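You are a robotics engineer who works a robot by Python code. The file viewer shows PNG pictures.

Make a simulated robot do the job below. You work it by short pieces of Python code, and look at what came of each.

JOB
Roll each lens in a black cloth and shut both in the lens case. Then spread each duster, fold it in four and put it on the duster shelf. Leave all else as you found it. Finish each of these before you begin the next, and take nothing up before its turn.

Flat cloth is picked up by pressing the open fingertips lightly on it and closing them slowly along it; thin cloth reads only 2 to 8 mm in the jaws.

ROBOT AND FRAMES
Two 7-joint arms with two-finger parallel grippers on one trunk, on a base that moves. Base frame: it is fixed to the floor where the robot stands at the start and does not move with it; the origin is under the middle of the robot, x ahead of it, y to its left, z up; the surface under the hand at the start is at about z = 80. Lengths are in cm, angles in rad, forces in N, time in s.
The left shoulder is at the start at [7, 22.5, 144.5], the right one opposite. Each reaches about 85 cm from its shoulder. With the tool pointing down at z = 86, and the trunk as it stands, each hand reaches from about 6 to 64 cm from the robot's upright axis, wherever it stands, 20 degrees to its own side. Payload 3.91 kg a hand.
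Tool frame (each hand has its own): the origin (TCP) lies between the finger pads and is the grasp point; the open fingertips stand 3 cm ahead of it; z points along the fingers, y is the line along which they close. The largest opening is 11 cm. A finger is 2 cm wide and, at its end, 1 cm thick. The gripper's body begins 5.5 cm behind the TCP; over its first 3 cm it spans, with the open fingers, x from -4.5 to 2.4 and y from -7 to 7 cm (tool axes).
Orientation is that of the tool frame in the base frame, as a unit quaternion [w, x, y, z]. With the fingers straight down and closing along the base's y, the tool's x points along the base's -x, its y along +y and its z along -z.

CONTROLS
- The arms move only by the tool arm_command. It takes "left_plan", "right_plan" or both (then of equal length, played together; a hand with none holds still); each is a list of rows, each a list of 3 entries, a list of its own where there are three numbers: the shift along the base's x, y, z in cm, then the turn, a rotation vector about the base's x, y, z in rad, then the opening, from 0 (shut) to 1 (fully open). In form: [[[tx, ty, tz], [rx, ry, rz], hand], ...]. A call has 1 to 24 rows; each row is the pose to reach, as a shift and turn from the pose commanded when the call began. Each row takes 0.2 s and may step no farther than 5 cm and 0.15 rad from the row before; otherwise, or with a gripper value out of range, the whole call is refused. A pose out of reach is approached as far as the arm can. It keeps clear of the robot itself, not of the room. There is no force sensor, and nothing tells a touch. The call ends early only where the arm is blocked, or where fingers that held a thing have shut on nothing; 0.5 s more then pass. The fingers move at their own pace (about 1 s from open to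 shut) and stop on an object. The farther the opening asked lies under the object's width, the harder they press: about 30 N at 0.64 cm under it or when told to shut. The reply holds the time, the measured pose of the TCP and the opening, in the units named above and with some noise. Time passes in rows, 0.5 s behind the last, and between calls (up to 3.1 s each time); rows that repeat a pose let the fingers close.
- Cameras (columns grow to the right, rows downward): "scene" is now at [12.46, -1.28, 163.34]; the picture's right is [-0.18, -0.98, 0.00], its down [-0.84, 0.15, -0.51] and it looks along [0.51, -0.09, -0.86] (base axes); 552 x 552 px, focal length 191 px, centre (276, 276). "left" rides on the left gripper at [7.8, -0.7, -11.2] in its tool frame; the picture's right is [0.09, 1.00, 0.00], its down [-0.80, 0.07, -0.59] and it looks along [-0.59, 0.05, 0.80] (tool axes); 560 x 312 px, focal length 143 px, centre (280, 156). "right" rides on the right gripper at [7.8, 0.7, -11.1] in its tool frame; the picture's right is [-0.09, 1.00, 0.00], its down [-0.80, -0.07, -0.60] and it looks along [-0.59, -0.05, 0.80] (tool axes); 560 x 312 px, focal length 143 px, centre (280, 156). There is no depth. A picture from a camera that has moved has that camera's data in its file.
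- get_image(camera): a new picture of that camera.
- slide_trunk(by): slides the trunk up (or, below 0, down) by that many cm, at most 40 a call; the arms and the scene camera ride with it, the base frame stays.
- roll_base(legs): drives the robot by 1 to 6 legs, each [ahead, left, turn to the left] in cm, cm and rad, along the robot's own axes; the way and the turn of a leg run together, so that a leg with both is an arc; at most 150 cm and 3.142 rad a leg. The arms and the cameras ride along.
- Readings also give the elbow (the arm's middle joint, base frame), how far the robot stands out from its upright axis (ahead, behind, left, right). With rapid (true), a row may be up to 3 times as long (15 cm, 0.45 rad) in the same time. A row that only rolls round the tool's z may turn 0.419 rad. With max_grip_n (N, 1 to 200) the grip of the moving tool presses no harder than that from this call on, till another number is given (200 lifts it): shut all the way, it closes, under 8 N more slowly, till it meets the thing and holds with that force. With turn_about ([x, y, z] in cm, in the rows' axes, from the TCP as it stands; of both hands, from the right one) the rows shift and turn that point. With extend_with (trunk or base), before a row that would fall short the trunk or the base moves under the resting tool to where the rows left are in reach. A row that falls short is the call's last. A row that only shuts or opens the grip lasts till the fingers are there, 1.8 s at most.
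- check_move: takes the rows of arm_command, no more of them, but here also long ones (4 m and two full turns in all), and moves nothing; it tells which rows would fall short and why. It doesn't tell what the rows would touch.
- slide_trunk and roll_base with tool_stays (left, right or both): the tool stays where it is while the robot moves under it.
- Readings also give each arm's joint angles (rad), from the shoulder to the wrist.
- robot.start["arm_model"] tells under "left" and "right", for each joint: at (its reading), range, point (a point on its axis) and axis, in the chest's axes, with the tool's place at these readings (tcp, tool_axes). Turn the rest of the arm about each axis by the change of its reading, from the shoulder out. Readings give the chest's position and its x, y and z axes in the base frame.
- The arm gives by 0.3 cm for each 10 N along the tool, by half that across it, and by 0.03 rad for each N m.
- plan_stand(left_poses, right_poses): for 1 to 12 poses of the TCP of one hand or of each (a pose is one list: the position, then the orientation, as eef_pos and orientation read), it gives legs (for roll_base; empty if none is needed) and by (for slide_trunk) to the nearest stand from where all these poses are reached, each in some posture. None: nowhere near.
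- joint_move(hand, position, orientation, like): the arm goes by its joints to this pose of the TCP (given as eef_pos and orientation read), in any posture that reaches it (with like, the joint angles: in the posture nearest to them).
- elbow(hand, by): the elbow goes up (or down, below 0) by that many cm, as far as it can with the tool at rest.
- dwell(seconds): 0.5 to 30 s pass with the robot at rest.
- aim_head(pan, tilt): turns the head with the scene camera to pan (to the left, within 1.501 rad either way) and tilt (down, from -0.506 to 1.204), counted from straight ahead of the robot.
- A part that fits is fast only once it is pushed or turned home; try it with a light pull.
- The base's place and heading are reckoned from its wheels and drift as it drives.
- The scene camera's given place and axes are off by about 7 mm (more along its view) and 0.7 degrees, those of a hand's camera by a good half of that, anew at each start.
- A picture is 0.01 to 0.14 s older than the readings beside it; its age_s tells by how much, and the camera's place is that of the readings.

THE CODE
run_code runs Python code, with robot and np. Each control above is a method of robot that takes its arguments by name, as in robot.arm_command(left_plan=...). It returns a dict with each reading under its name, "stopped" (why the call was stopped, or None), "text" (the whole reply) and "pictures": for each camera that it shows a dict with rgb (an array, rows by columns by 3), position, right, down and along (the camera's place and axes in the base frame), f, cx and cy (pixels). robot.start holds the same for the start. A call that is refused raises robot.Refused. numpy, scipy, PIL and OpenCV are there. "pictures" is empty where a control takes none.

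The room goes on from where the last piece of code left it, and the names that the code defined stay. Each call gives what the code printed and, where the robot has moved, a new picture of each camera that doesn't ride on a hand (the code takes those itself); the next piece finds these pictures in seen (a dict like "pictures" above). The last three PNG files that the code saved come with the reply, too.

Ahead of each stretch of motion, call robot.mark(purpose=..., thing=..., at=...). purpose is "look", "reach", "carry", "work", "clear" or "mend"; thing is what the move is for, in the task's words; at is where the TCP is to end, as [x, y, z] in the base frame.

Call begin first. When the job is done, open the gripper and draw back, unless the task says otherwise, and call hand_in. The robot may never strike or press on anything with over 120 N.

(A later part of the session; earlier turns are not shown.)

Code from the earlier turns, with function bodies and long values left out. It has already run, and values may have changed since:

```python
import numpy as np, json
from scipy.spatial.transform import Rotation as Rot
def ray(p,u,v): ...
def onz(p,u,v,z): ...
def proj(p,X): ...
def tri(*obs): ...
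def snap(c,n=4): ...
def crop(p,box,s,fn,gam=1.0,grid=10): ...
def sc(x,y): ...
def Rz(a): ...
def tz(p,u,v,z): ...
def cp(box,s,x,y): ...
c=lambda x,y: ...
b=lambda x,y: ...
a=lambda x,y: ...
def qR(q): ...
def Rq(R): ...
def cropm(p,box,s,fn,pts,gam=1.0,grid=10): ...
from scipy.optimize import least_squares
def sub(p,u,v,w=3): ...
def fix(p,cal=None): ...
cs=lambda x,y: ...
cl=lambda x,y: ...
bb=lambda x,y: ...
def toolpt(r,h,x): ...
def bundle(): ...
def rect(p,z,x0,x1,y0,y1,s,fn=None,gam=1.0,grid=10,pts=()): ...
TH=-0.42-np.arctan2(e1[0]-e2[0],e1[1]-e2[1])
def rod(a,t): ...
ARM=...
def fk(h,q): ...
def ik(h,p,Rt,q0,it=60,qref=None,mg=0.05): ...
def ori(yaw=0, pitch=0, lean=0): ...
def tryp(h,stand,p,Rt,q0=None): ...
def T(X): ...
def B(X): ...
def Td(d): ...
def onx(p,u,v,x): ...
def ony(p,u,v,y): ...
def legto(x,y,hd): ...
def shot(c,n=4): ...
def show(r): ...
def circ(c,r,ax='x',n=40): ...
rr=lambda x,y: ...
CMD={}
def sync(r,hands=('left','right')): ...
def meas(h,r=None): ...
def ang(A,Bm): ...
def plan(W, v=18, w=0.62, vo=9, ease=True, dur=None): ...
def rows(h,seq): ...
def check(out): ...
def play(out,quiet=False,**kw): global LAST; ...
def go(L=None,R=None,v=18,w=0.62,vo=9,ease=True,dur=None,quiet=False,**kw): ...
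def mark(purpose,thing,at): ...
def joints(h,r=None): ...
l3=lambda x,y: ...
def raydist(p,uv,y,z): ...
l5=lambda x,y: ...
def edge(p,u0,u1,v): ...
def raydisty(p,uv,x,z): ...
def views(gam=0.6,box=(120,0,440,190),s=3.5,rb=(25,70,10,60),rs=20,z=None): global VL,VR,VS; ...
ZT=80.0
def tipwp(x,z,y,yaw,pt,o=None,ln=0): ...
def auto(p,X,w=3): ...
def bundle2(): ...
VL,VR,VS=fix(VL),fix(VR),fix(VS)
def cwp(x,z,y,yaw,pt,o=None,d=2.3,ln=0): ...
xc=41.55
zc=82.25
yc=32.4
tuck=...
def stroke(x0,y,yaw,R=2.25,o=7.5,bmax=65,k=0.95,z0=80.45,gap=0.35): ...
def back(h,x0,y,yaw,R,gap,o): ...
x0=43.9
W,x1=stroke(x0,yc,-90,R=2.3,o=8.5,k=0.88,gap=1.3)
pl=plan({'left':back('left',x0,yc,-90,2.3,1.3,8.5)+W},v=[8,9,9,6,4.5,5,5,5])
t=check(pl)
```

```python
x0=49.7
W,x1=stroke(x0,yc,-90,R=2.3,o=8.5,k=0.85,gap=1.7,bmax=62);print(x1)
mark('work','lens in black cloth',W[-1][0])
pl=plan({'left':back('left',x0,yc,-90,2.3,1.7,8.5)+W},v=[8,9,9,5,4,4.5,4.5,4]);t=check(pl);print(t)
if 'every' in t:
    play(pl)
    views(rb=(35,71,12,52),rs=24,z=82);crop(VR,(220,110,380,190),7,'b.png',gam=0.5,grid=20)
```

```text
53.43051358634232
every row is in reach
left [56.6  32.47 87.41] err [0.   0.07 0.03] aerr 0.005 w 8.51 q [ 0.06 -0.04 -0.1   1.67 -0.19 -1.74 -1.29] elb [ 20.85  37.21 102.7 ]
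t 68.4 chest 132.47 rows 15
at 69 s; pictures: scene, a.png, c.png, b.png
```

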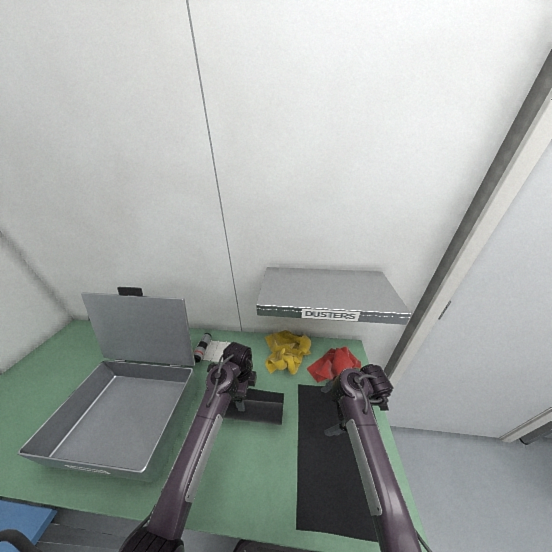

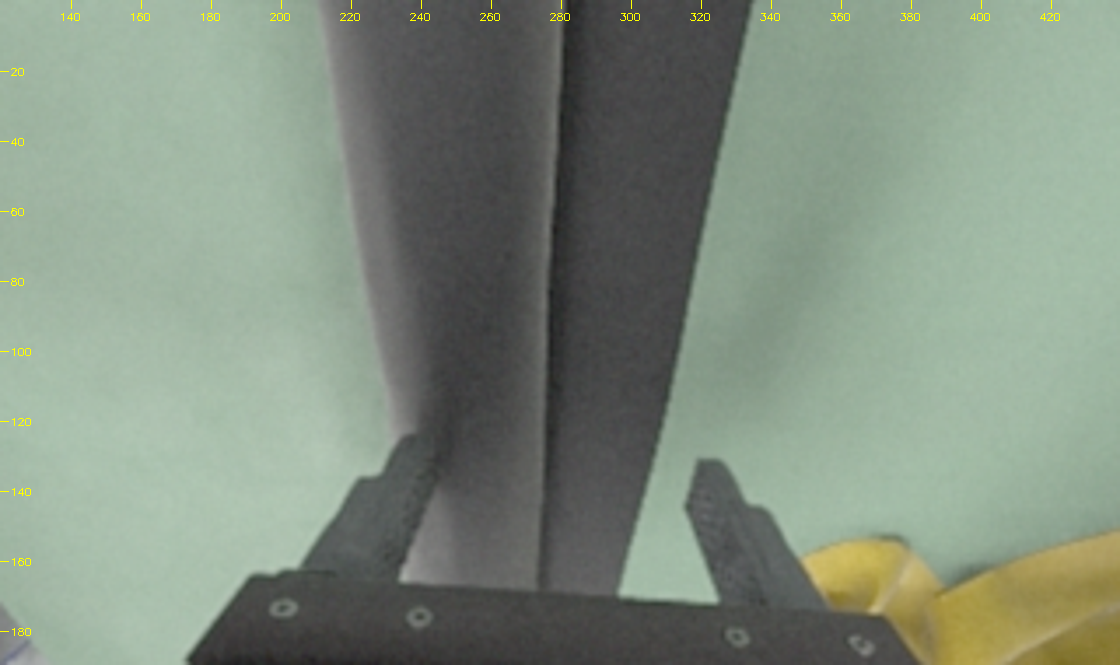

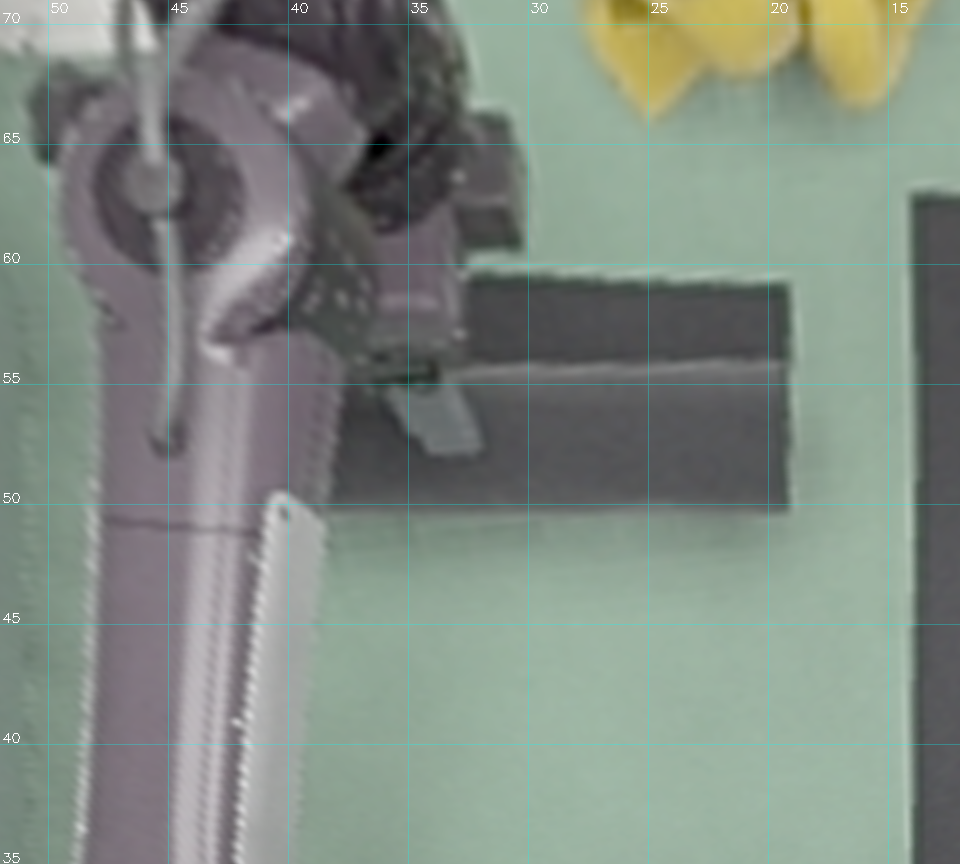

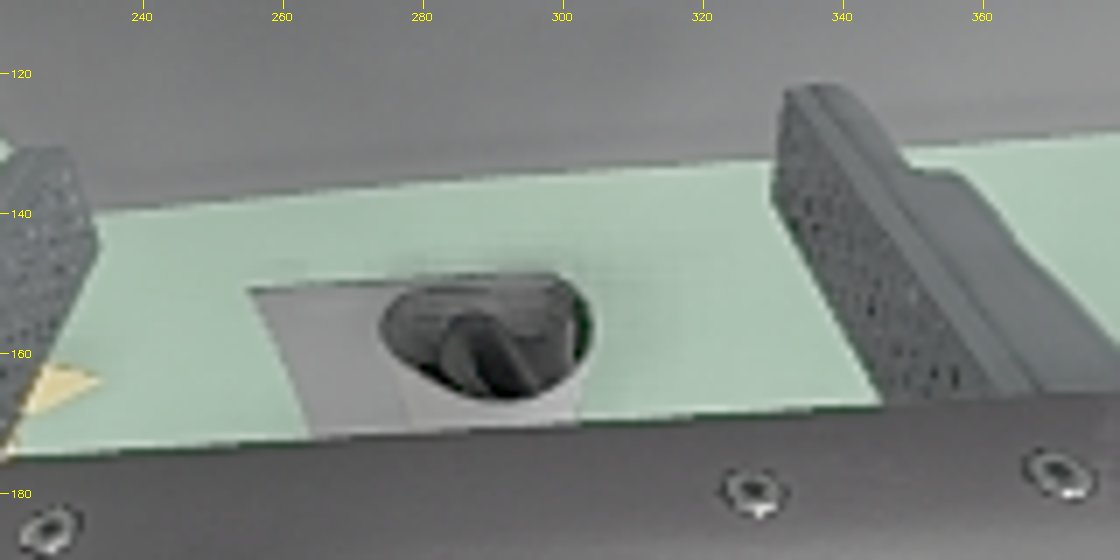

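```python
x0=53.3
W,x1=stroke(x0,yc,-90,R=2.35,o=8.5,k=0.88,gap=1.6,bmax=64);print(x1)
mark('work','lens in black cloth',W[-1][0])
pl=plan({'left':back('left',x0,yc,-90,2.35,1.6,8.5)+W},v=[8,9,9,5,4,4.5,4.5,4]);t=check(pl);print(t)
if 'every' in t:
    play(pl)
    views(rb=(35,71,12,52),rs=24,z=82);crop(VR,(210,110,370,190),7,'b.png',gam=0.5,grid=20)
```

```text
57.32597817159952
every row is in reach
left [60.53 32.49 87.57] err [-0.02  0.09  0.06] aerr 0.005 w 8.48 q [ 0.19 -0.04 -0.09  1.52 -0.2  -1.72 -1.29] elb [ 24.69  37.02 103.5 ]
t 72.0 chest 132.47 rows 16
at 72 s; pictures: scene, a.png, c.png, b.png
```

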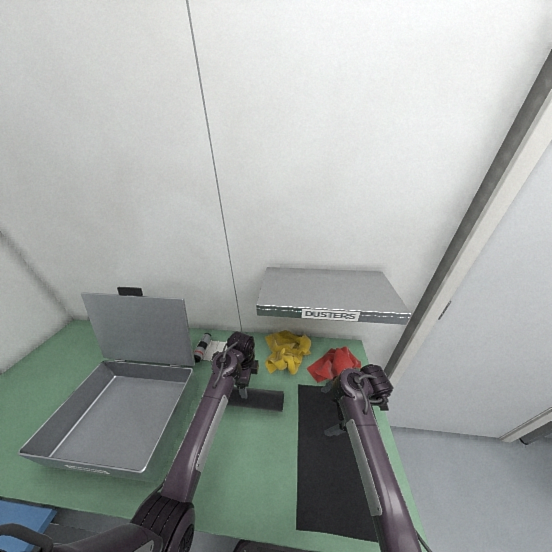

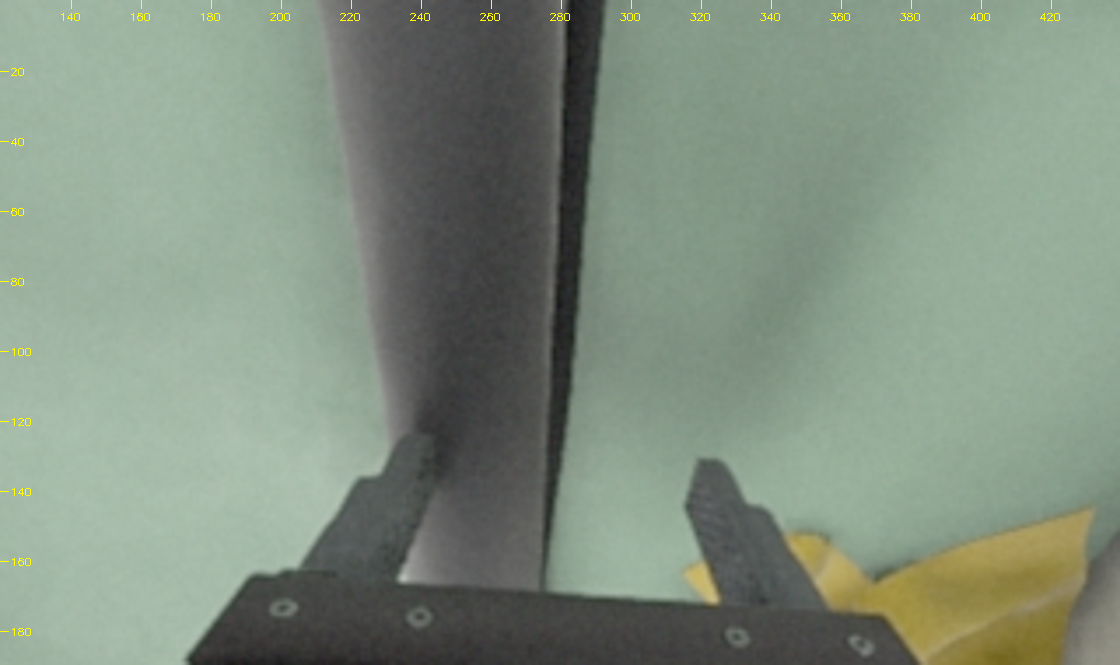

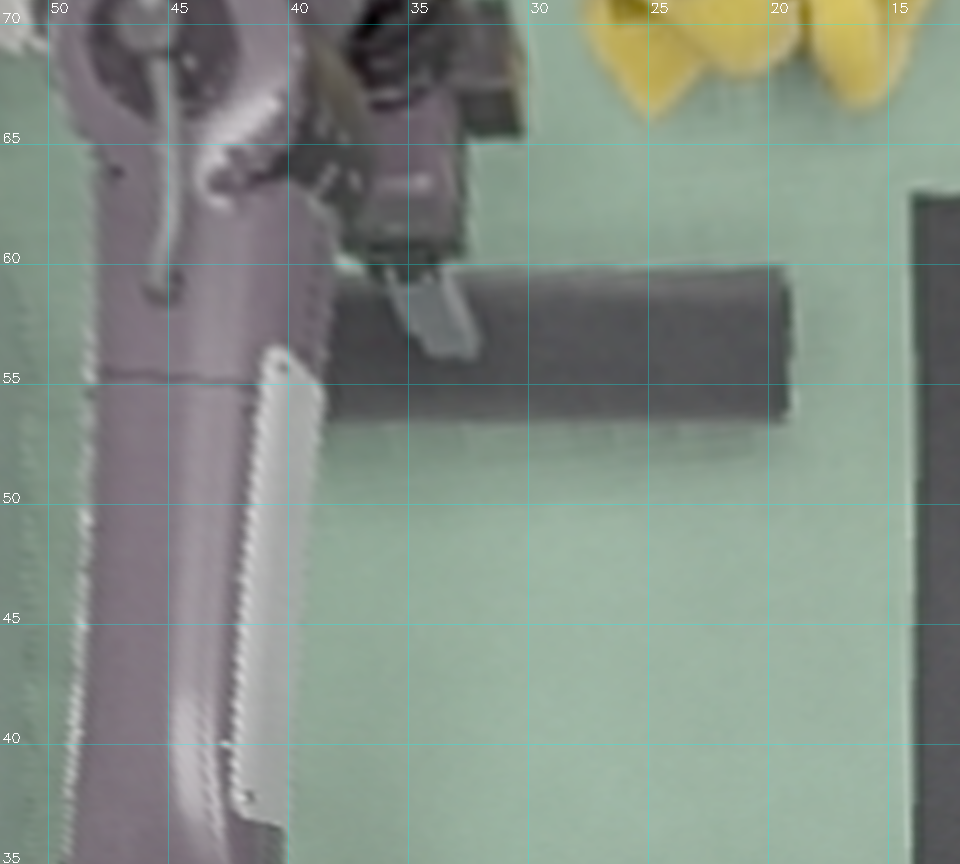

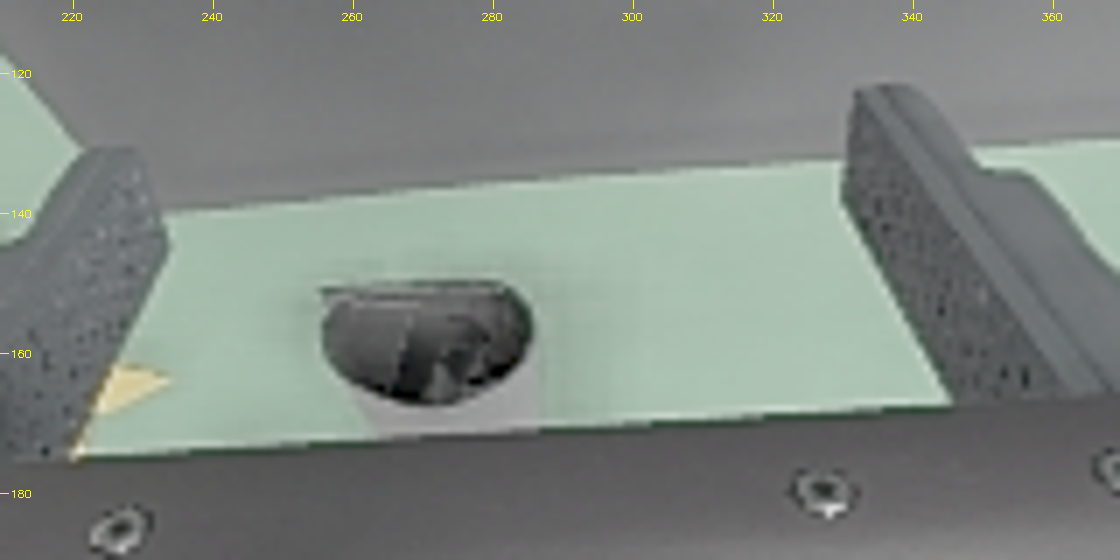

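```python
x0=57.2
W,x1=stroke(x0,yc,-90,R=2.35,o=8.0,k=0.85,gap=1.7,bmax=48);print(x1)
mark('work','lens in black cloth',W[-1][0])
up=((W[-1][0][0]-0.3,yc+0.5,90),ori(-90,3),8.0)
pl=plan({'left':back('left',x0,yc,-90,2.35,1.7,8.0)+W+[up]},v=[8,9,9,5,4,4,4,3.5,7]);t=check(pl);print(t)
if 'every' in t:
    play(pl)
    views(rb=(35,71,12,52),rs=24,z=82);crop(VR,(200,110,360,190),7,'b.png',gam=0.5,grid=20)
```

```text
60.53092168681216
every row is in reach
left [62.66 32.98 90.03] err [0.01 0.08 0.03] aerr 0.005 w 8.0 q [ 0.24 -0.05 -0.06  1.53 -0.23 -1.72 -1.28] elb [ 26.08  36.9  103.9 ]
t 75.9 chest 132.47 rows 17
at 76 s; pictures: scene, a.png, c.png, b.png
```

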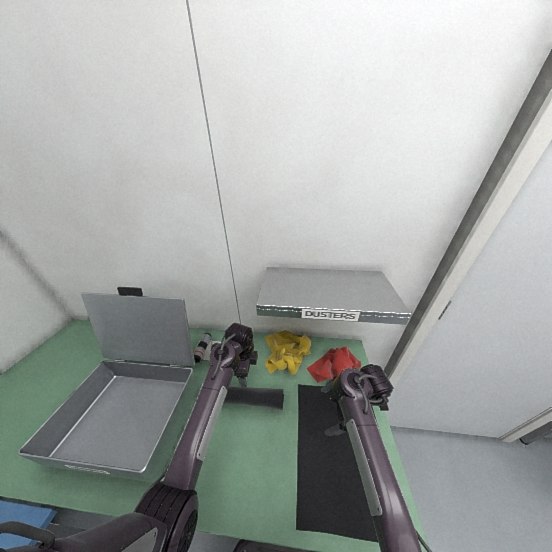

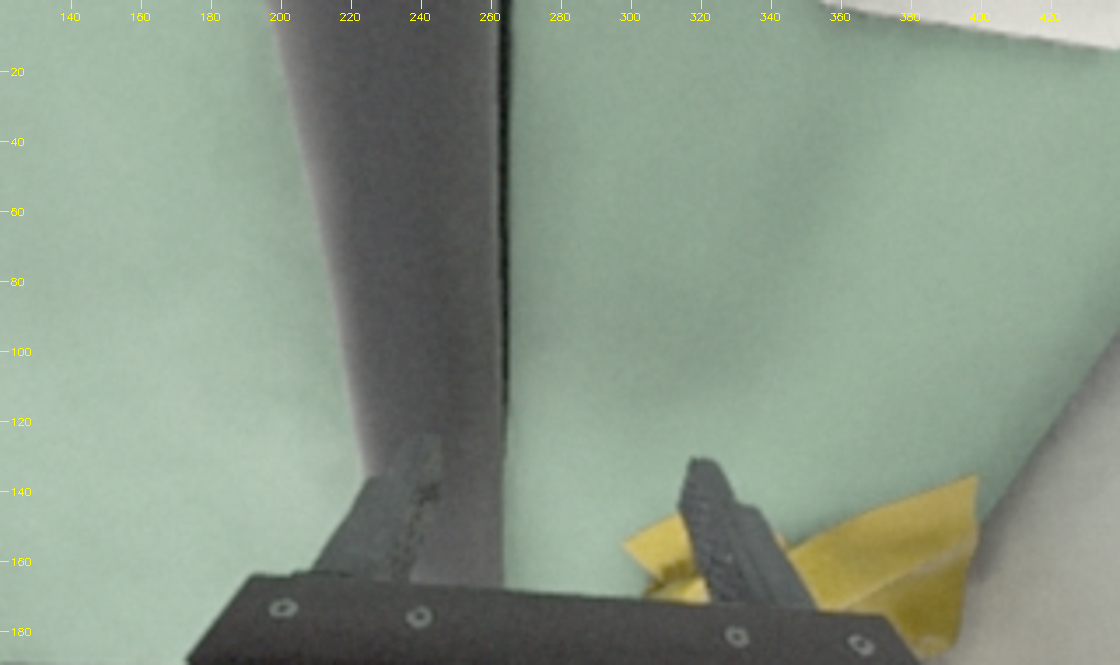

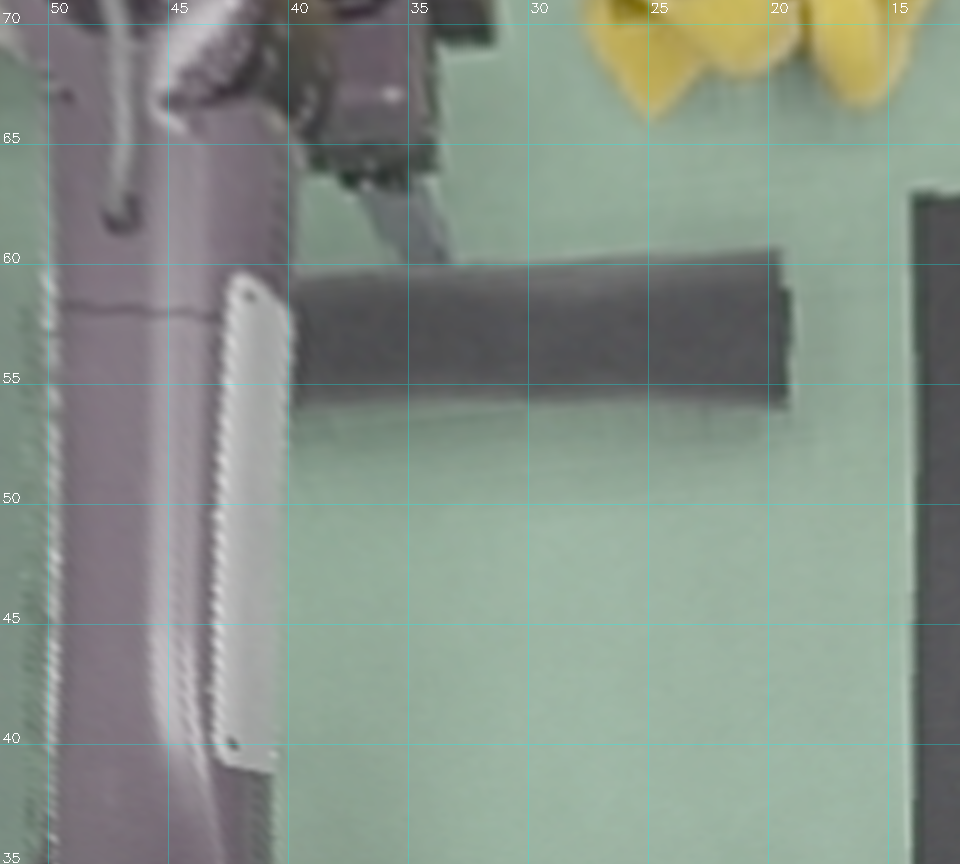

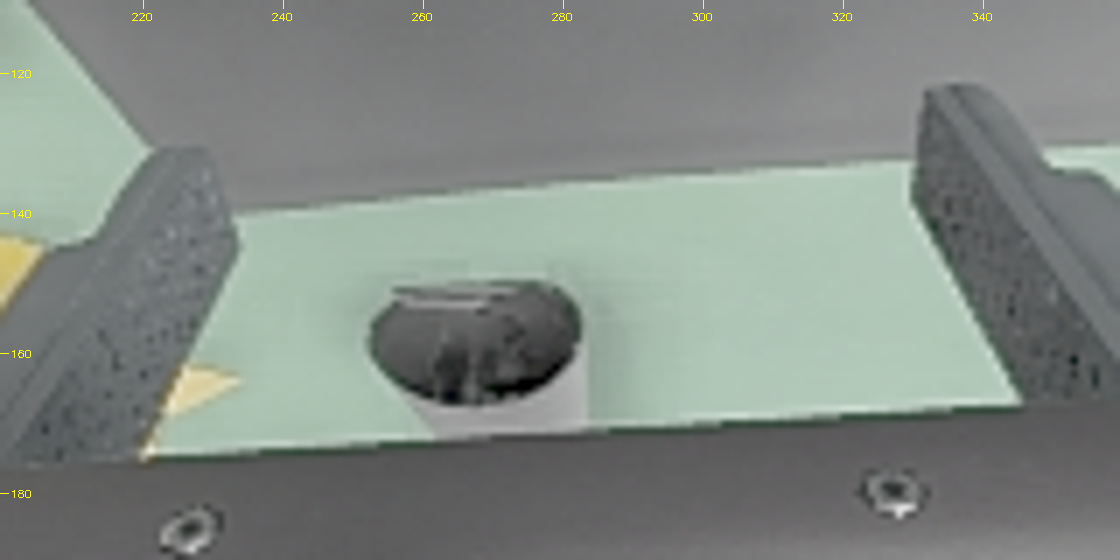

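```python
def segd(p,a_,b_):
    t=np.clip((p-a_)@(b_-a_)/((b_-a_)@(b_-a_)),0,1);return np.linalg.norm(p-a_-t*(b_-a_))
LIDE=np.linspace([61,51.8,90],[68.6,51.8,116.5],30)
def lidclear(P):
    # forearm (r 3.4), joint-5 housing (r 3.9, +-5.5 along its axis), joint-6 housing (r 5)
    ax=np.cross(np.cross(P[4]-P[3],[0,0,1]),P[4]-P[3]);ax/=np.linalg.norm(ax)
    return min(min(segd(e,P[3],P[4])-3.6,segd(e,P[4]-5*ax,P[4]+5*ax)-3.9,np.linalg.norm(e-P[5])-5.2) for e in LIDE)
def postures(h,stand,p,Rt,q5s):
    x,y,hd,zs=stand;Rc=Rz(hd);c=np.array([x,y,zs]);out=[];q=np.array([0.5,0.4,0,1.2,0,-1.4,0.3])
    pl_,Rl=Rc.T@(np.array(p,float)-c),Rc.T@Rt
    for q5 in q5s:
        def f(v):
            qq=np.insert(v,4,q5);x_,R_,_,_=fk(h,qq);return np.r_[(x_-pl_)/20,Rot.from_matrix(Rl@R_.T).as_rotvec()]
        rg=np.delete(ARM[h]['rg'],4,0)
        s=least_squares(f,np.clip(np.delete(q,4),rg[:,0]+.01,rg[:,1]-.01),bounds=(rg[:,0],rg[:,1]));q=np.insert(s.x,4,q5)
        P=fk(h,q)[2]@Rc.T+c;out.append((q,s.cost,P))
    return out
print('lens1 hover clearance',lidclear(np.array([[0,0,0]]*3+[[36.22,44.29,109.94],[64.6,46.89,107.97],[71.93,45.35,107.57]])))
Rl2=ori(0,0,12);C2=np.array([75.2,57.0,82.5])
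for stand in[(10.5,15.9,-.45,132.5),(9,12,-.5,132.5)]:
  for dz in(2.5,7.5):
    print(stand,dz)
    for q,cst,P in postures('left',stand,C2-dz*Rl2[:,2],Rl2,[-.4,-.2,0,.3,.6,.9]): print(q,'%.5f'%cst,'elb',P[3],'j5',P[4],'clear %.1f'%lidclear(P))
```

```text
lens1 hover clearance 1.0622235663765802
(10.5, 15.9, -0.45, 132.5) 2.5
[ 0.27  0.53  0.59  0.96 -0.4  -1.43  0.12] 0.00000 elb [ 41.    44.14 108.67] j5 [ 67.82  53.16 104.76] clear -2.9
[ 0.28  0.5   0.59  0.98 -0.2  -1.44 -0.07] 0.00000 elb [ 40.79  43.23 108.15] j5 [ 67.77  51.82 104.35] clear -2.8
[ 0.29  0.47  0.59  0.99  0.   -1.45 -0.26] 0.00000 elb [ 40.86  42.41 107.87] j5 [ 67.99  50.49 104.03] clear -1.5
[ 0.33  0.44  0.57  0.97  0.3  -1.44 -0.54] 0.00000 elb [ 41.52  41.21 107.85] j5 [ 68.8   48.61 103.72] clear 0.4
[ 0.4   0.42  0.57  0.91  0.6  -1.4  -0.83] 0.00000 elb [ 42.91  39.88 108.36] j5 [ 70.2   46.93 103.68] clear 2.4
[ 0.52  0.4   0.63  0.8   0.9  -1.28 -1.16] 0.00000 elb [ 45.34  38.1  109.77] j5 [ 72.34  45.62 104.25] clear 4.2
(10.5, 15.9, -0.45, 132.5) 7.5
[ 0.27  0.49  0.65  1.13 -0.4  -1.59  0.08] 0.00000 elb [ 40.62  43.09 107.99] j5 [ 67.72  52.12 108.4 ] clear -3.6
[ 0.27  0.47  0.63  1.15 -0.2  -1.6  -0.09] 0.00000 elb [ 40.37  42.67 107.68] j5 [ 67.73  50.88 108.1 ] clear -3.0
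[ 0.27  0.46  0.6   1.16  0.   -1.6  -0.26] 0.00000 elb [ 40.33  42.34 107.54] j5 [ 67.94  49.67 107.83] clear -1.7
[ 0.29  0.45  0.54  1.15  0.3  -1.59 -0.51] 0.00000 elb [ 40.73  41.87 107.6 ] j5 [ 68.64  47.95 107.49] clear 0.1
[ 0.33  0.45  0.49  1.1   0.6  -1.58 -0.77] 0.00000 elb [ 41.7   41.32 108.  ] j5 [ 69.81  46.4  107.27] clear 2.0
[ 0.41  0.45  0.45  1.01  0.9  -1.54 -1.05] 0.00000 elb [ 43.33  40.42 108.81] j5 [ 71.47  45.08 107.27] clear 3.4
(9, 12, -0.5, 132.5) 2.5
[ 0.3   0.65  0.65  0.77 -0.4  -1.34  0.05] 0.00000 elb [ 42.24  41.37 110.99] j5 [ 67.9   52.56 105.28] clear -3.2
[ 0.31  0.61  0.67  0.8  -0.2  -1.37 -0.15] 0.00000 elb [ 42.08  40.3  110.27] j5 [ 67.93  51.18 104.8 ] clear -2.0
[ 0.33  0.58  0.68  0.82  0.   -1.37 -0.34] 0.00000 elb [ 42.25  39.33 109.91] j5 [ 68.25  49.84 104.46] clear -0.9
[ 0.38  0.55  0.68  0.79  0.3  -1.36 -0.63] 0.00000 elb [ 43.14  37.96 109.96] j5 [ 69.27  47.98 104.19] clear 1.1
[ 0.48  0.53  0.7   0.71  0.6  -1.29 -0.94] 0.00000 elb [ 44.93  36.56 110.89] j5 [ 70.93  46.41 104.36] clear 3.4
[ 0.66  0.54  0.83  0.54  0.9  -1.09 -1.31] 0.00000 elb [ 48.05  35.22 113.62] j5 [ 73.46  45.53 105.6 ] clear 4.7
(9, 12, -0.5, 132.5) 7.5
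[ 0.28  0.6   0.74  0.98 -0.4  -1.52  0.02] 0.00000 elb [ 41.41  40.41 109.84] j5 [ 67.71  51.53 108.82] clear -3.7
[ 0.28  0.57  0.72  1.01 -0.2  -1.53 -0.16] 0.00000 elb [ 41.25  39.73 109.39] j5 [ 67.8   50.24 108.46] clear -2.4
[ 0.29  0.55  0.7   1.02  0.   -1.53 -0.34] 0.00000 elb [ 41.32  39.15 109.17] j5 [ 68.12  49.   108.17] clear -1.1
[ 0.32  0.54  0.66  1.    0.3  -1.53 -0.6 ] 0.00000 elb [ 41.91  38.36 109.22] j5 [ 69.02  47.27 107.86] clear 0.9
[ 0.39  0.53  0.62  0.94  0.6  -1.5  -0.88] 0.00000 elb [ 43.14  37.48 109.77] j5 [ 70.42  45.74 107.76] clear 2.8
[ 0.49  0.53  0.62  0.83  0.9  -1.42 -1.18] 0.00000 elb [ 45.22  36.23 111.04] j5 [ 72.39  44.54 108.09] clear 3.4
at 76 s; pictures: none, as the robot has not moved
```

```python
mark('reach','second lens',(75.2,56.4,85))
LAST=robot.roll_base(legs=[[0,0,-0.45]],tool_stays='left');sync(LAST);show(LAST)
LAST=robot.aim_head(pan=0.5,tilt=0.58)
VS=shot('scene',6);rect(VS,ZT,20,95,-25,95,10,'a.png',grid=5)
def curstand():
    x,y,hd=LAST['robot x, y, heading'];c=T(LAST['chest position']);return (c[0],c[1],hd-TH,c[2])
print(curstand())
```

```text
left [62.78 32.68 89.97] z [ 0.05  0.   -1.  ] x [0.01 1.   0.  ] w 8.0 q [-0.06 -0.05  0.47  1.88 -0.09 -1.76 -1.51] elb [ 26.06  32.47 102.5 ]
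right [ 44.25 -14.08  88.02] z [ 0.21  0.42 -0.88] x [-0.39 -0.79 -0.47] w 10.98 q [ 0.13 -0.14 -0.13  1.57  1.38 -1.93 -2.77] elb [ 13.77  -5.79 103.4 ]
t 80.2 base [10.05 15.84] -0.453 chest z 132.5 stopped None
(np.float64(10.483395426166704), np.float64(15.82423522128722), np.float64(-0.452510938199673), np.float64(132.5))
at 81 s; pictures: scene, a.png
```

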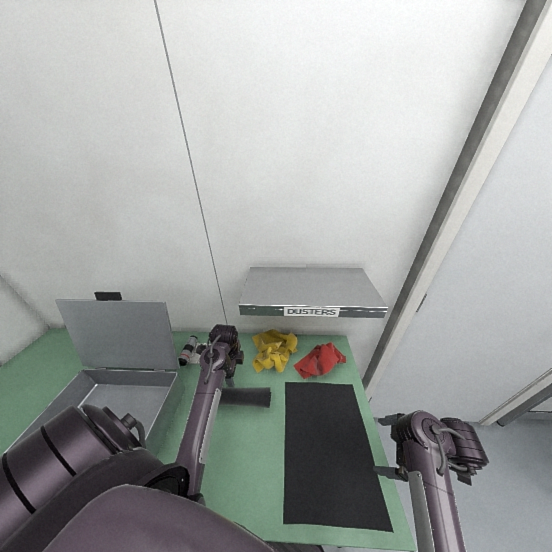

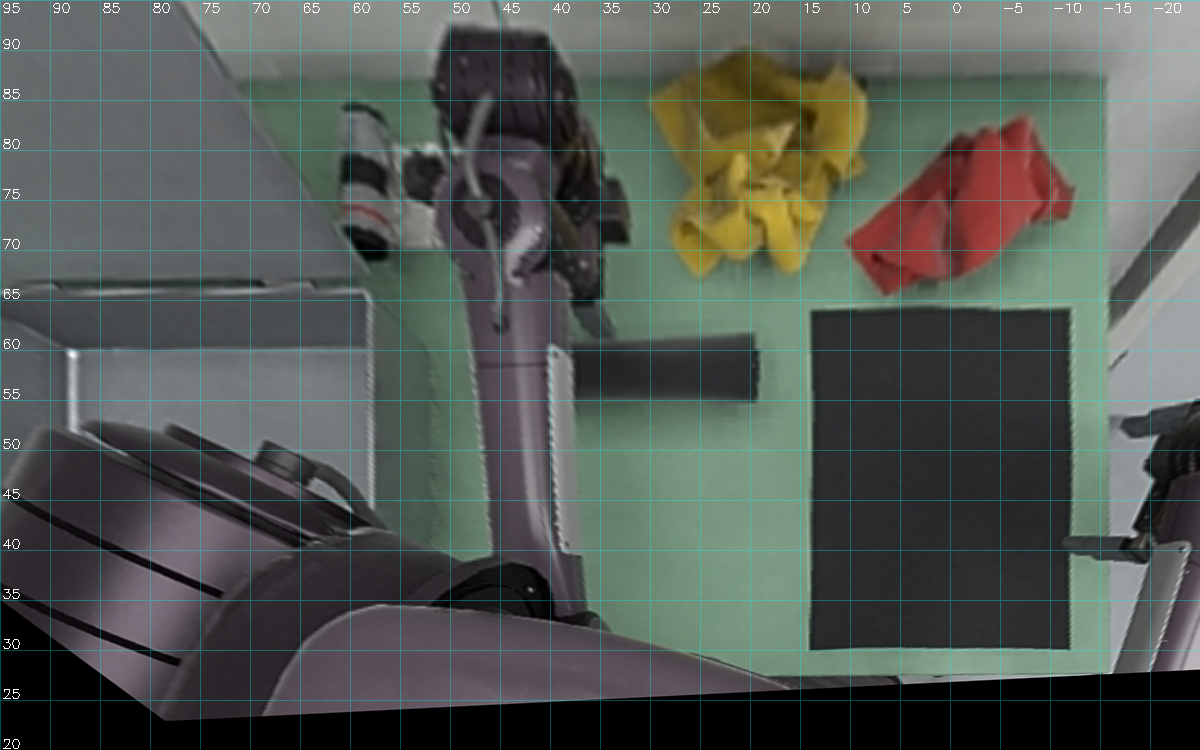

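```python
LIDP=np.array([[61+7.6*s,y,90+26.5*s] for s in np.linspace(0,1,30) for y in np.arange(51.8,66,1.0)])
def fkT(h,q):
    x,y,hd,zs=curstand();Rc=Rz(hd);c=np.array([x,y,zs]);p,Rm,P,A=fk(h,q);return Rc@p+c,Rc@Rm,P@Rc.T+c
def camclear(p,Rm):
    c=p+Rm@[7.8,-0.7,-11.2];body=[p+Rm@[x,y,z] for x in(-4.5,2.4) for y in(-7,7) for z in(-5.5,-8.5)]
    return np.linalg.norm(LIDP-c,axis=1).min()-2.2,min(np.linalg.norm(LIDP-b_,axis=1).min() for b_ in body)
q0=np.array(LAST['left_joint angles']);print(fkT('left',q0)[0],CMD['left'][0])
Rl2=ori(0,-4,13);z2=Rl2[:,2];C2=np.array([75.5,57.0,82.5]);H2=C2-7.3*z2
for dz in(7.3,2.4):
  for q,cst,P in postures('left',curstand(),C2-dz*z2,Rl2,[0,.4,.7,.9,1.05]): print(q,'%.5f'%cst,'elb',P[3],'j5',P[4],'clear %.1f'%lidclear(P),camclear(C2-dz*z2,Rl2))
qg=postures('left',curstand(),H2,Rl2,[0,.4,.7,.9])[-1][0]
for s in np.linspace(0,1,11):
    p,Rm,P=fkT('left',q0+s*(qg-q0));print('%.1f'%s,p,'%.1f'%lidclear(P),np.round(camclear(p,Rm),1))
```

```text
[62.7  32.78 90.19] [62.78 32.68 89.97]
[ 0.34  0.51  0.52  1.04  0.   -1.62 -0.22] 0.00000 elb [ 42.27  42.71 108.91] j5 [ 70.02  49.45 107.84] clear -0.5 (np.float64(2.5215963096320984), np.float64(10.070263516867879))
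[ 0.37  0.5   0.45  1.01  0.4  -1.61 -0.56] 0.00000 elb [ 42.94  42.02 109.09] j5 [ 70.98  47.17 107.31] clear 1.9 (np.float64(2.5215963096320984), np.float64(10.070263516867879))
[ 0.43  0.5   0.4   0.94  0.7  -1.59 -0.83] 0.00000 elb [ 44.16  41.25 109.73] j5 [ 72.26  45.66 107.05] clear 3.4 (np.float64(2.5215963096320984), np.float64(10.070263516867879))
[ 0.49  0.5   0.38  0.86  0.9  -1.55 -1.02] 0.00000 elb [ 45.4   40.47 110.47] j5 [ 73.43  44.77 107.04] clear 4.5 (np.float64(2.5215963096320984), np.float64(10.070263516867879))
[ 0.56  0.49  0.38  0.79  1.05 -1.5  -1.18] 0.00000 elb [ 46.62  39.63 111.31] j5 [ 74.52  44.18 107.24] clear 5.3 (np.float64(2.5215963096320984), np.float64(10.070263516867879))
[ 0.35  0.52  0.51  0.88  0.   -1.47 -0.22] 0.00000 elb [ 42.7   42.74 109.21] j5 [ 69.78  50.31 104.13] clear -0.9 (np.float64(3.5131791930636584), np.float64(11.051080748338386))
[ 0.41  0.49  0.49  0.84  0.4  -1.45 -0.59] 0.00000 elb [ 43.68  41.21 109.34] j5 [ 70.88  47.85 103.66] clear 1.6 (np.float64(3.5131791930636584), np.float64(11.051080748338386))
[ 0.5   0.47  0.5   0.74  0.7  -1.39 -0.89] 0.00000 elb [ 45.4   39.81 110.27] j5 [ 72.45  46.23 103.67] clear 3.5 (np.float64(3.5131791930636584), np.float64(11.051080748338386))
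[ 0.6   0.45  0.55  0.64  0.9  -1.28 -1.11] 0.00000 elb [ 47.24  38.62 111.64] j5 [ 73.97  45.38 104.14] clear 4.7 (np.float64(3.5131791930636584), np.float64(11.051080748338386))
[ 0.72  0.45  0.67  0.52  1.05 -1.11 -1.32] 0.00000 elb [ 49.28  37.69 113.64] j5 [ 75.54  45.07 105.17] clear 5.4 (np.float64(3.5131791930636584), np.float64(11.051080748338386))
0.0 [62.7  32.78 90.19] 14.4 [ 9.3 17.5]
0.1 [64.92 33.78 89.23] 13.0 [ 8.3 16.6]
0.2 [67.07 35.1  88.45] 11.8 [ 7.3 15.8]
0.3 [69.09 36.75 87.87] 10.6 [ 6.4 15. ]
0.4 [70.96 38.7  87.48] 9.6 [ 5.6 14.4]
0.5 [72.61 40.96 87.31] 8.6 [ 4.8 13.8]
0.6 [74.   43.49 87.36] 7.7 [ 4.1 13.3]
0.7 [75.09 46.25 87.62] 7.0 [ 3.5 13. ]
0.8 [75.81 49.19 88.1 ] 6.3 [ 3.  12.5]
0.9 [76.13 52.25 88.76] 5.8 [ 2.6 11.5]
1.0 [76.01 55.36 89.6 ] 4.5 [ 2.5 10.1]
at 81 s; pictures: none, as the robot has not moved
```

```python
H2=C2-7.7*z2
qg=postures('left',curstand(),H2,Rl2,[0,.4,.7,.9])[-1][0]
LAST=robot.joint_move(hand='left',position=B(H2).tolist(),orientation=Rq(Rz(TH)@Rl2),like=qg.tolist())
show(LAST);sync(LAST,['left']);print(lidclear(joints('left')),joints('left')[4])
VL=shot('left');VS=shot('scene')
pts=[]
for x in(68.6,81.8): pts+=list(proj(VL,circ((x,57.0,82.5),2.07)))
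cropm(VL,(190,30,380,190),6,'a.png',pts,gam=0.8);crop(VS,(100,270,280,420),6,'b.png',gam=0.8,grid=20)
```

```text
left [76.11 55.32 89.95] z [-0.07  0.22 -0.97] x [-1.   -0.02  0.07] w 8.0 q [ 0.46  0.5   0.37  0.91  0.89 -1.58 -1.  ] elb [ 44.78  40.83 110.2 ]
right [ 44.25 -14.07  88.01] z [ 0.21  0.42 -0.88] x [-0.39 -0.79 -0.47] w 10.98 q [ 0.13 -0.14 -0.13  1.57  1.38 -1.94 -2.78] elb [ 13.68  -5.82 103.4 ]
t 83.7 base [10.05 15.85] -0.453 chest z 132.51 stopped None
4.118115021360811 [ 73.08  44.99 107.24]
at 84 s; pictures: scene, a.png, b.png
```

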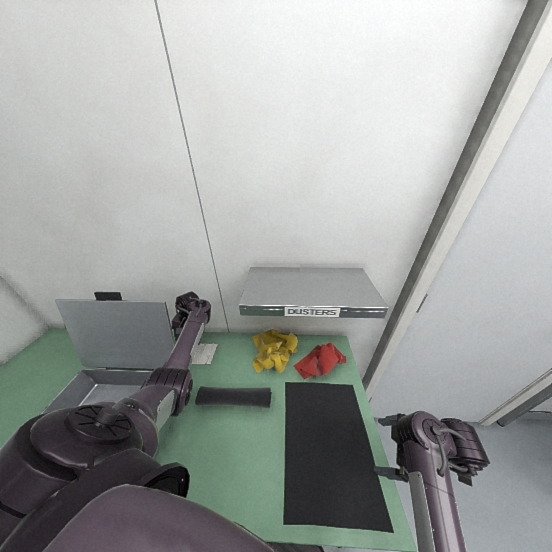

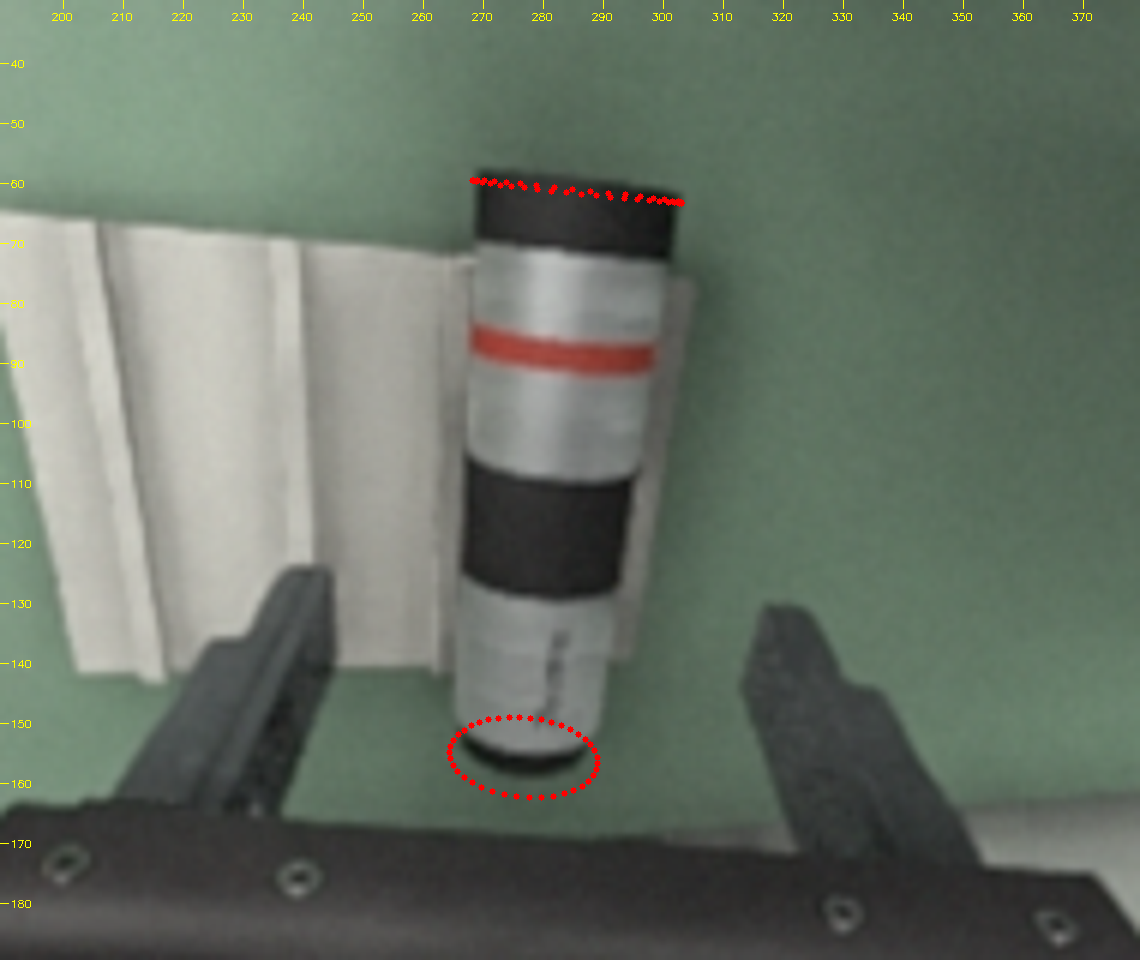

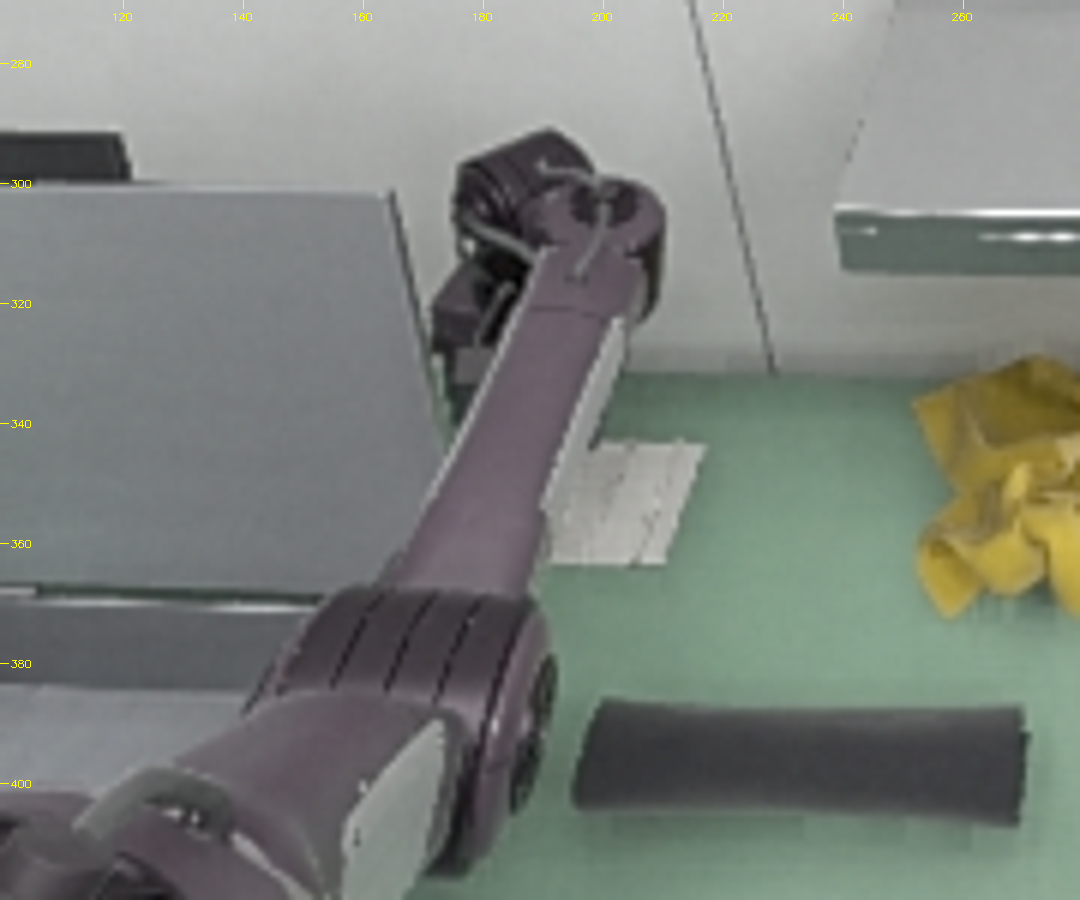

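```python
Rl2=ori(0,-3,11);z2=Rl2[:,2];tip=np.array([75.0,57.15,81.8]);G2=tip-3*z2
mark('reach','second lens',G2)
pl=plan({'left':[(G2-2.5*z2,Rl2,5.9),(G2,None,5.7)]},v=6,vo=5);t=check(pl);print(t)
if 'every' in t:
    play(pl);print('clear',lidclear(joints('left')))
    go(L=[(None,None,0)],dur=[0.2],ease=False,max_grip_n=15)
    VL=shot('left');crop(VL,(190,30,380,190),6,'a.png',gam=0.8)
```

```text
every row is in reach
left [75.15 56.58 84.7 ] err [-0.01  0.   -0.04] aerr 0.003 w 5.7 q [ 0.48  0.44  0.56  0.79  0.76 -1.39 -0.99] elb [ 44.79  39.4  109.8 ]
t 85.6 chest 132.51 rows 7
clear 3.0129458386916306
left [75.13 56.52 84.77] err [-0.02 -0.06  0.03] aerr 0.003 w 4.13 q [ 0.48  0.44  0.56  0.81  0.76 -1.4  -0.99] elb [ 44.66  39.45 109.7 ]
t 87.8 chest 132.51 rows 1
at 88 s; pictures: scene, a.png
```

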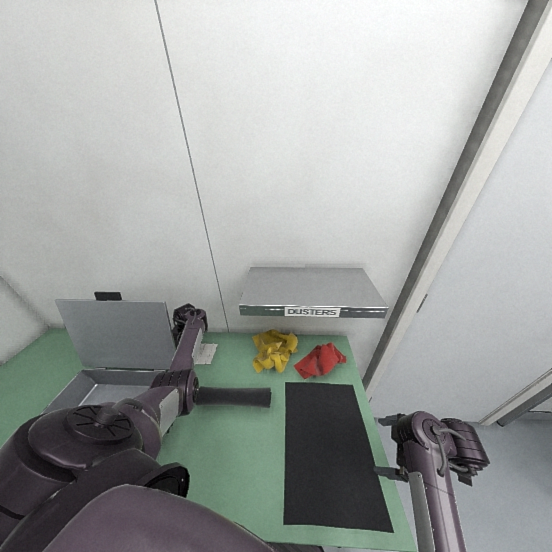

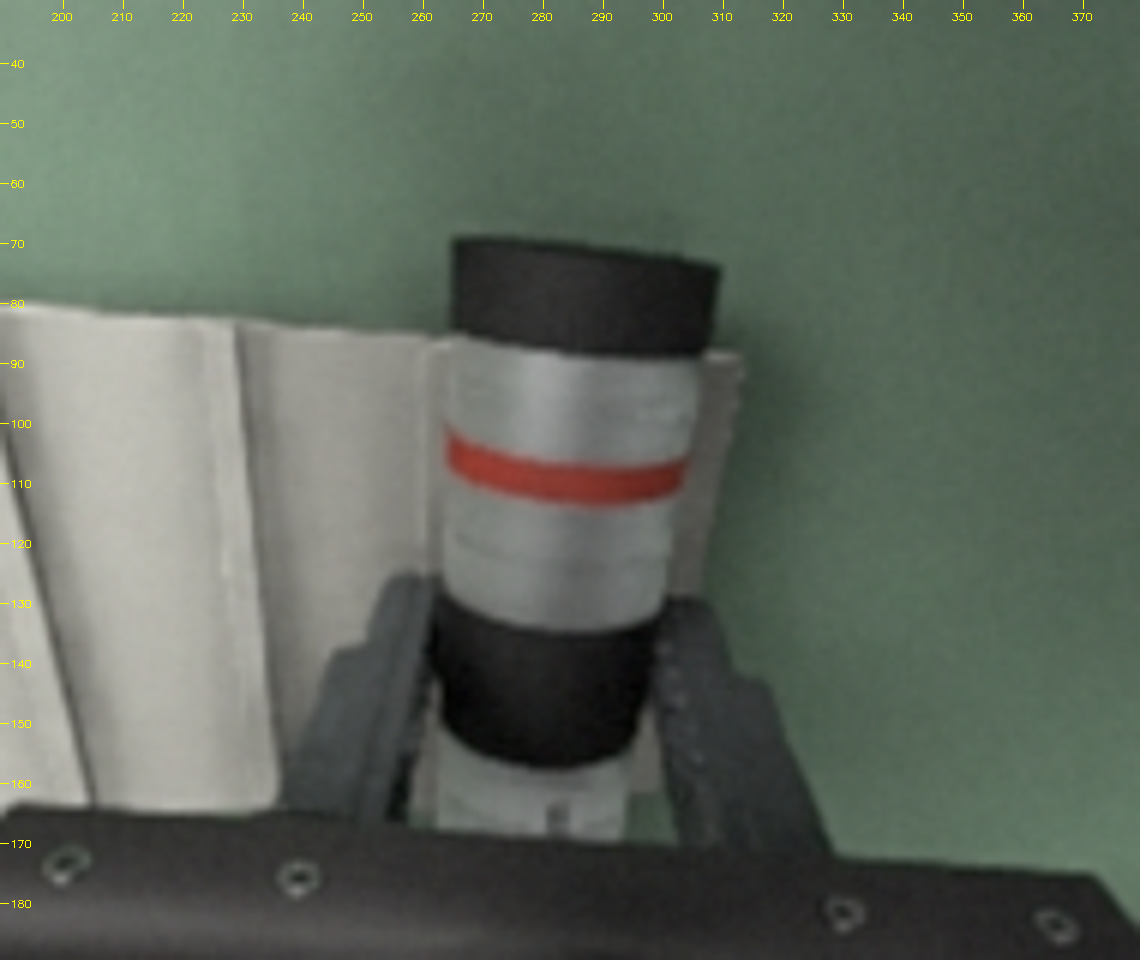

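```python
yc=1.0
Rp=ori(-90,0,3);zp=Rp[:,2];Cp=np.array([42.1,yc-0.25,82.15]);Gp=Cp-2.35*zp
WL=[((75,54.8,88.3),ori(0,-2,12),0),((72.5,46,90.6),ori(-3,3,10),0),((60,31,91),ori(-45,6,4),0),((48,11,89.5),ori(-82,2,3),0),(Gp+[0.4,0.8,2.2],Rp,0),(Gp,Rp,0)]
WR=[(None,),((42,-14.5,87.8),ori(75,3,18),9),((37,-14,87),ori(84,3,5),5),((33,-13,86),ori(90),3.2),(None,),(None,)]
pl=plan({'left':WL,'right':WR},v=[9,16,22,22,18,6],w=0.7);t=check(pl);print(t,len(pl['left']))
```

```text
every row is in reach 23
at 88 s; pictures: scene
```

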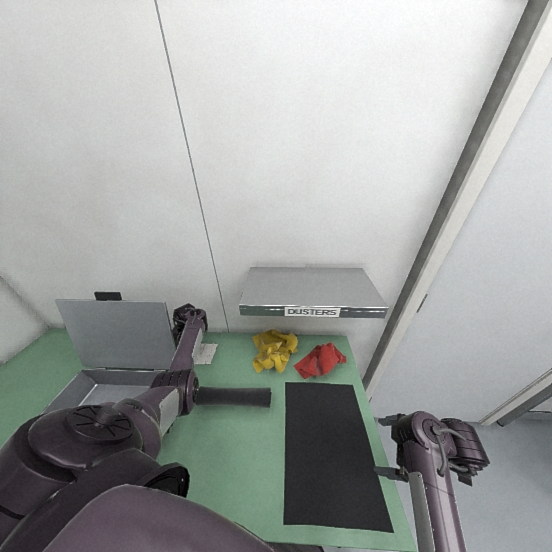

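```python
mark('carry','second lens',Gp)
play(pl)
views(rb=(25,70,-20,30),rs=20,z=80.1)
```

```text
left [42.04  0.56 84.55] err [-0.06 -0.07  0.05] aerr 0.006 w 4.13 q [ 0.07  0.08 -0.89  1.66  0.62 -1.73 -0.86] elb [ 29.59  32.25 102.7 ]
right [ 32.98 -12.96  86.02] err [-0.02  0.04  0.02] aerr 0.003 w 3.17 q [-0.21  0.28 -0.57  1.98  0.97 -1.71 -2.38] elb [ -0.52 -12.07 103.7 ]
t 93.5 chest 132.55 rows 23
at 94 s; pictures: scene, a.png, b.png, c.png
```

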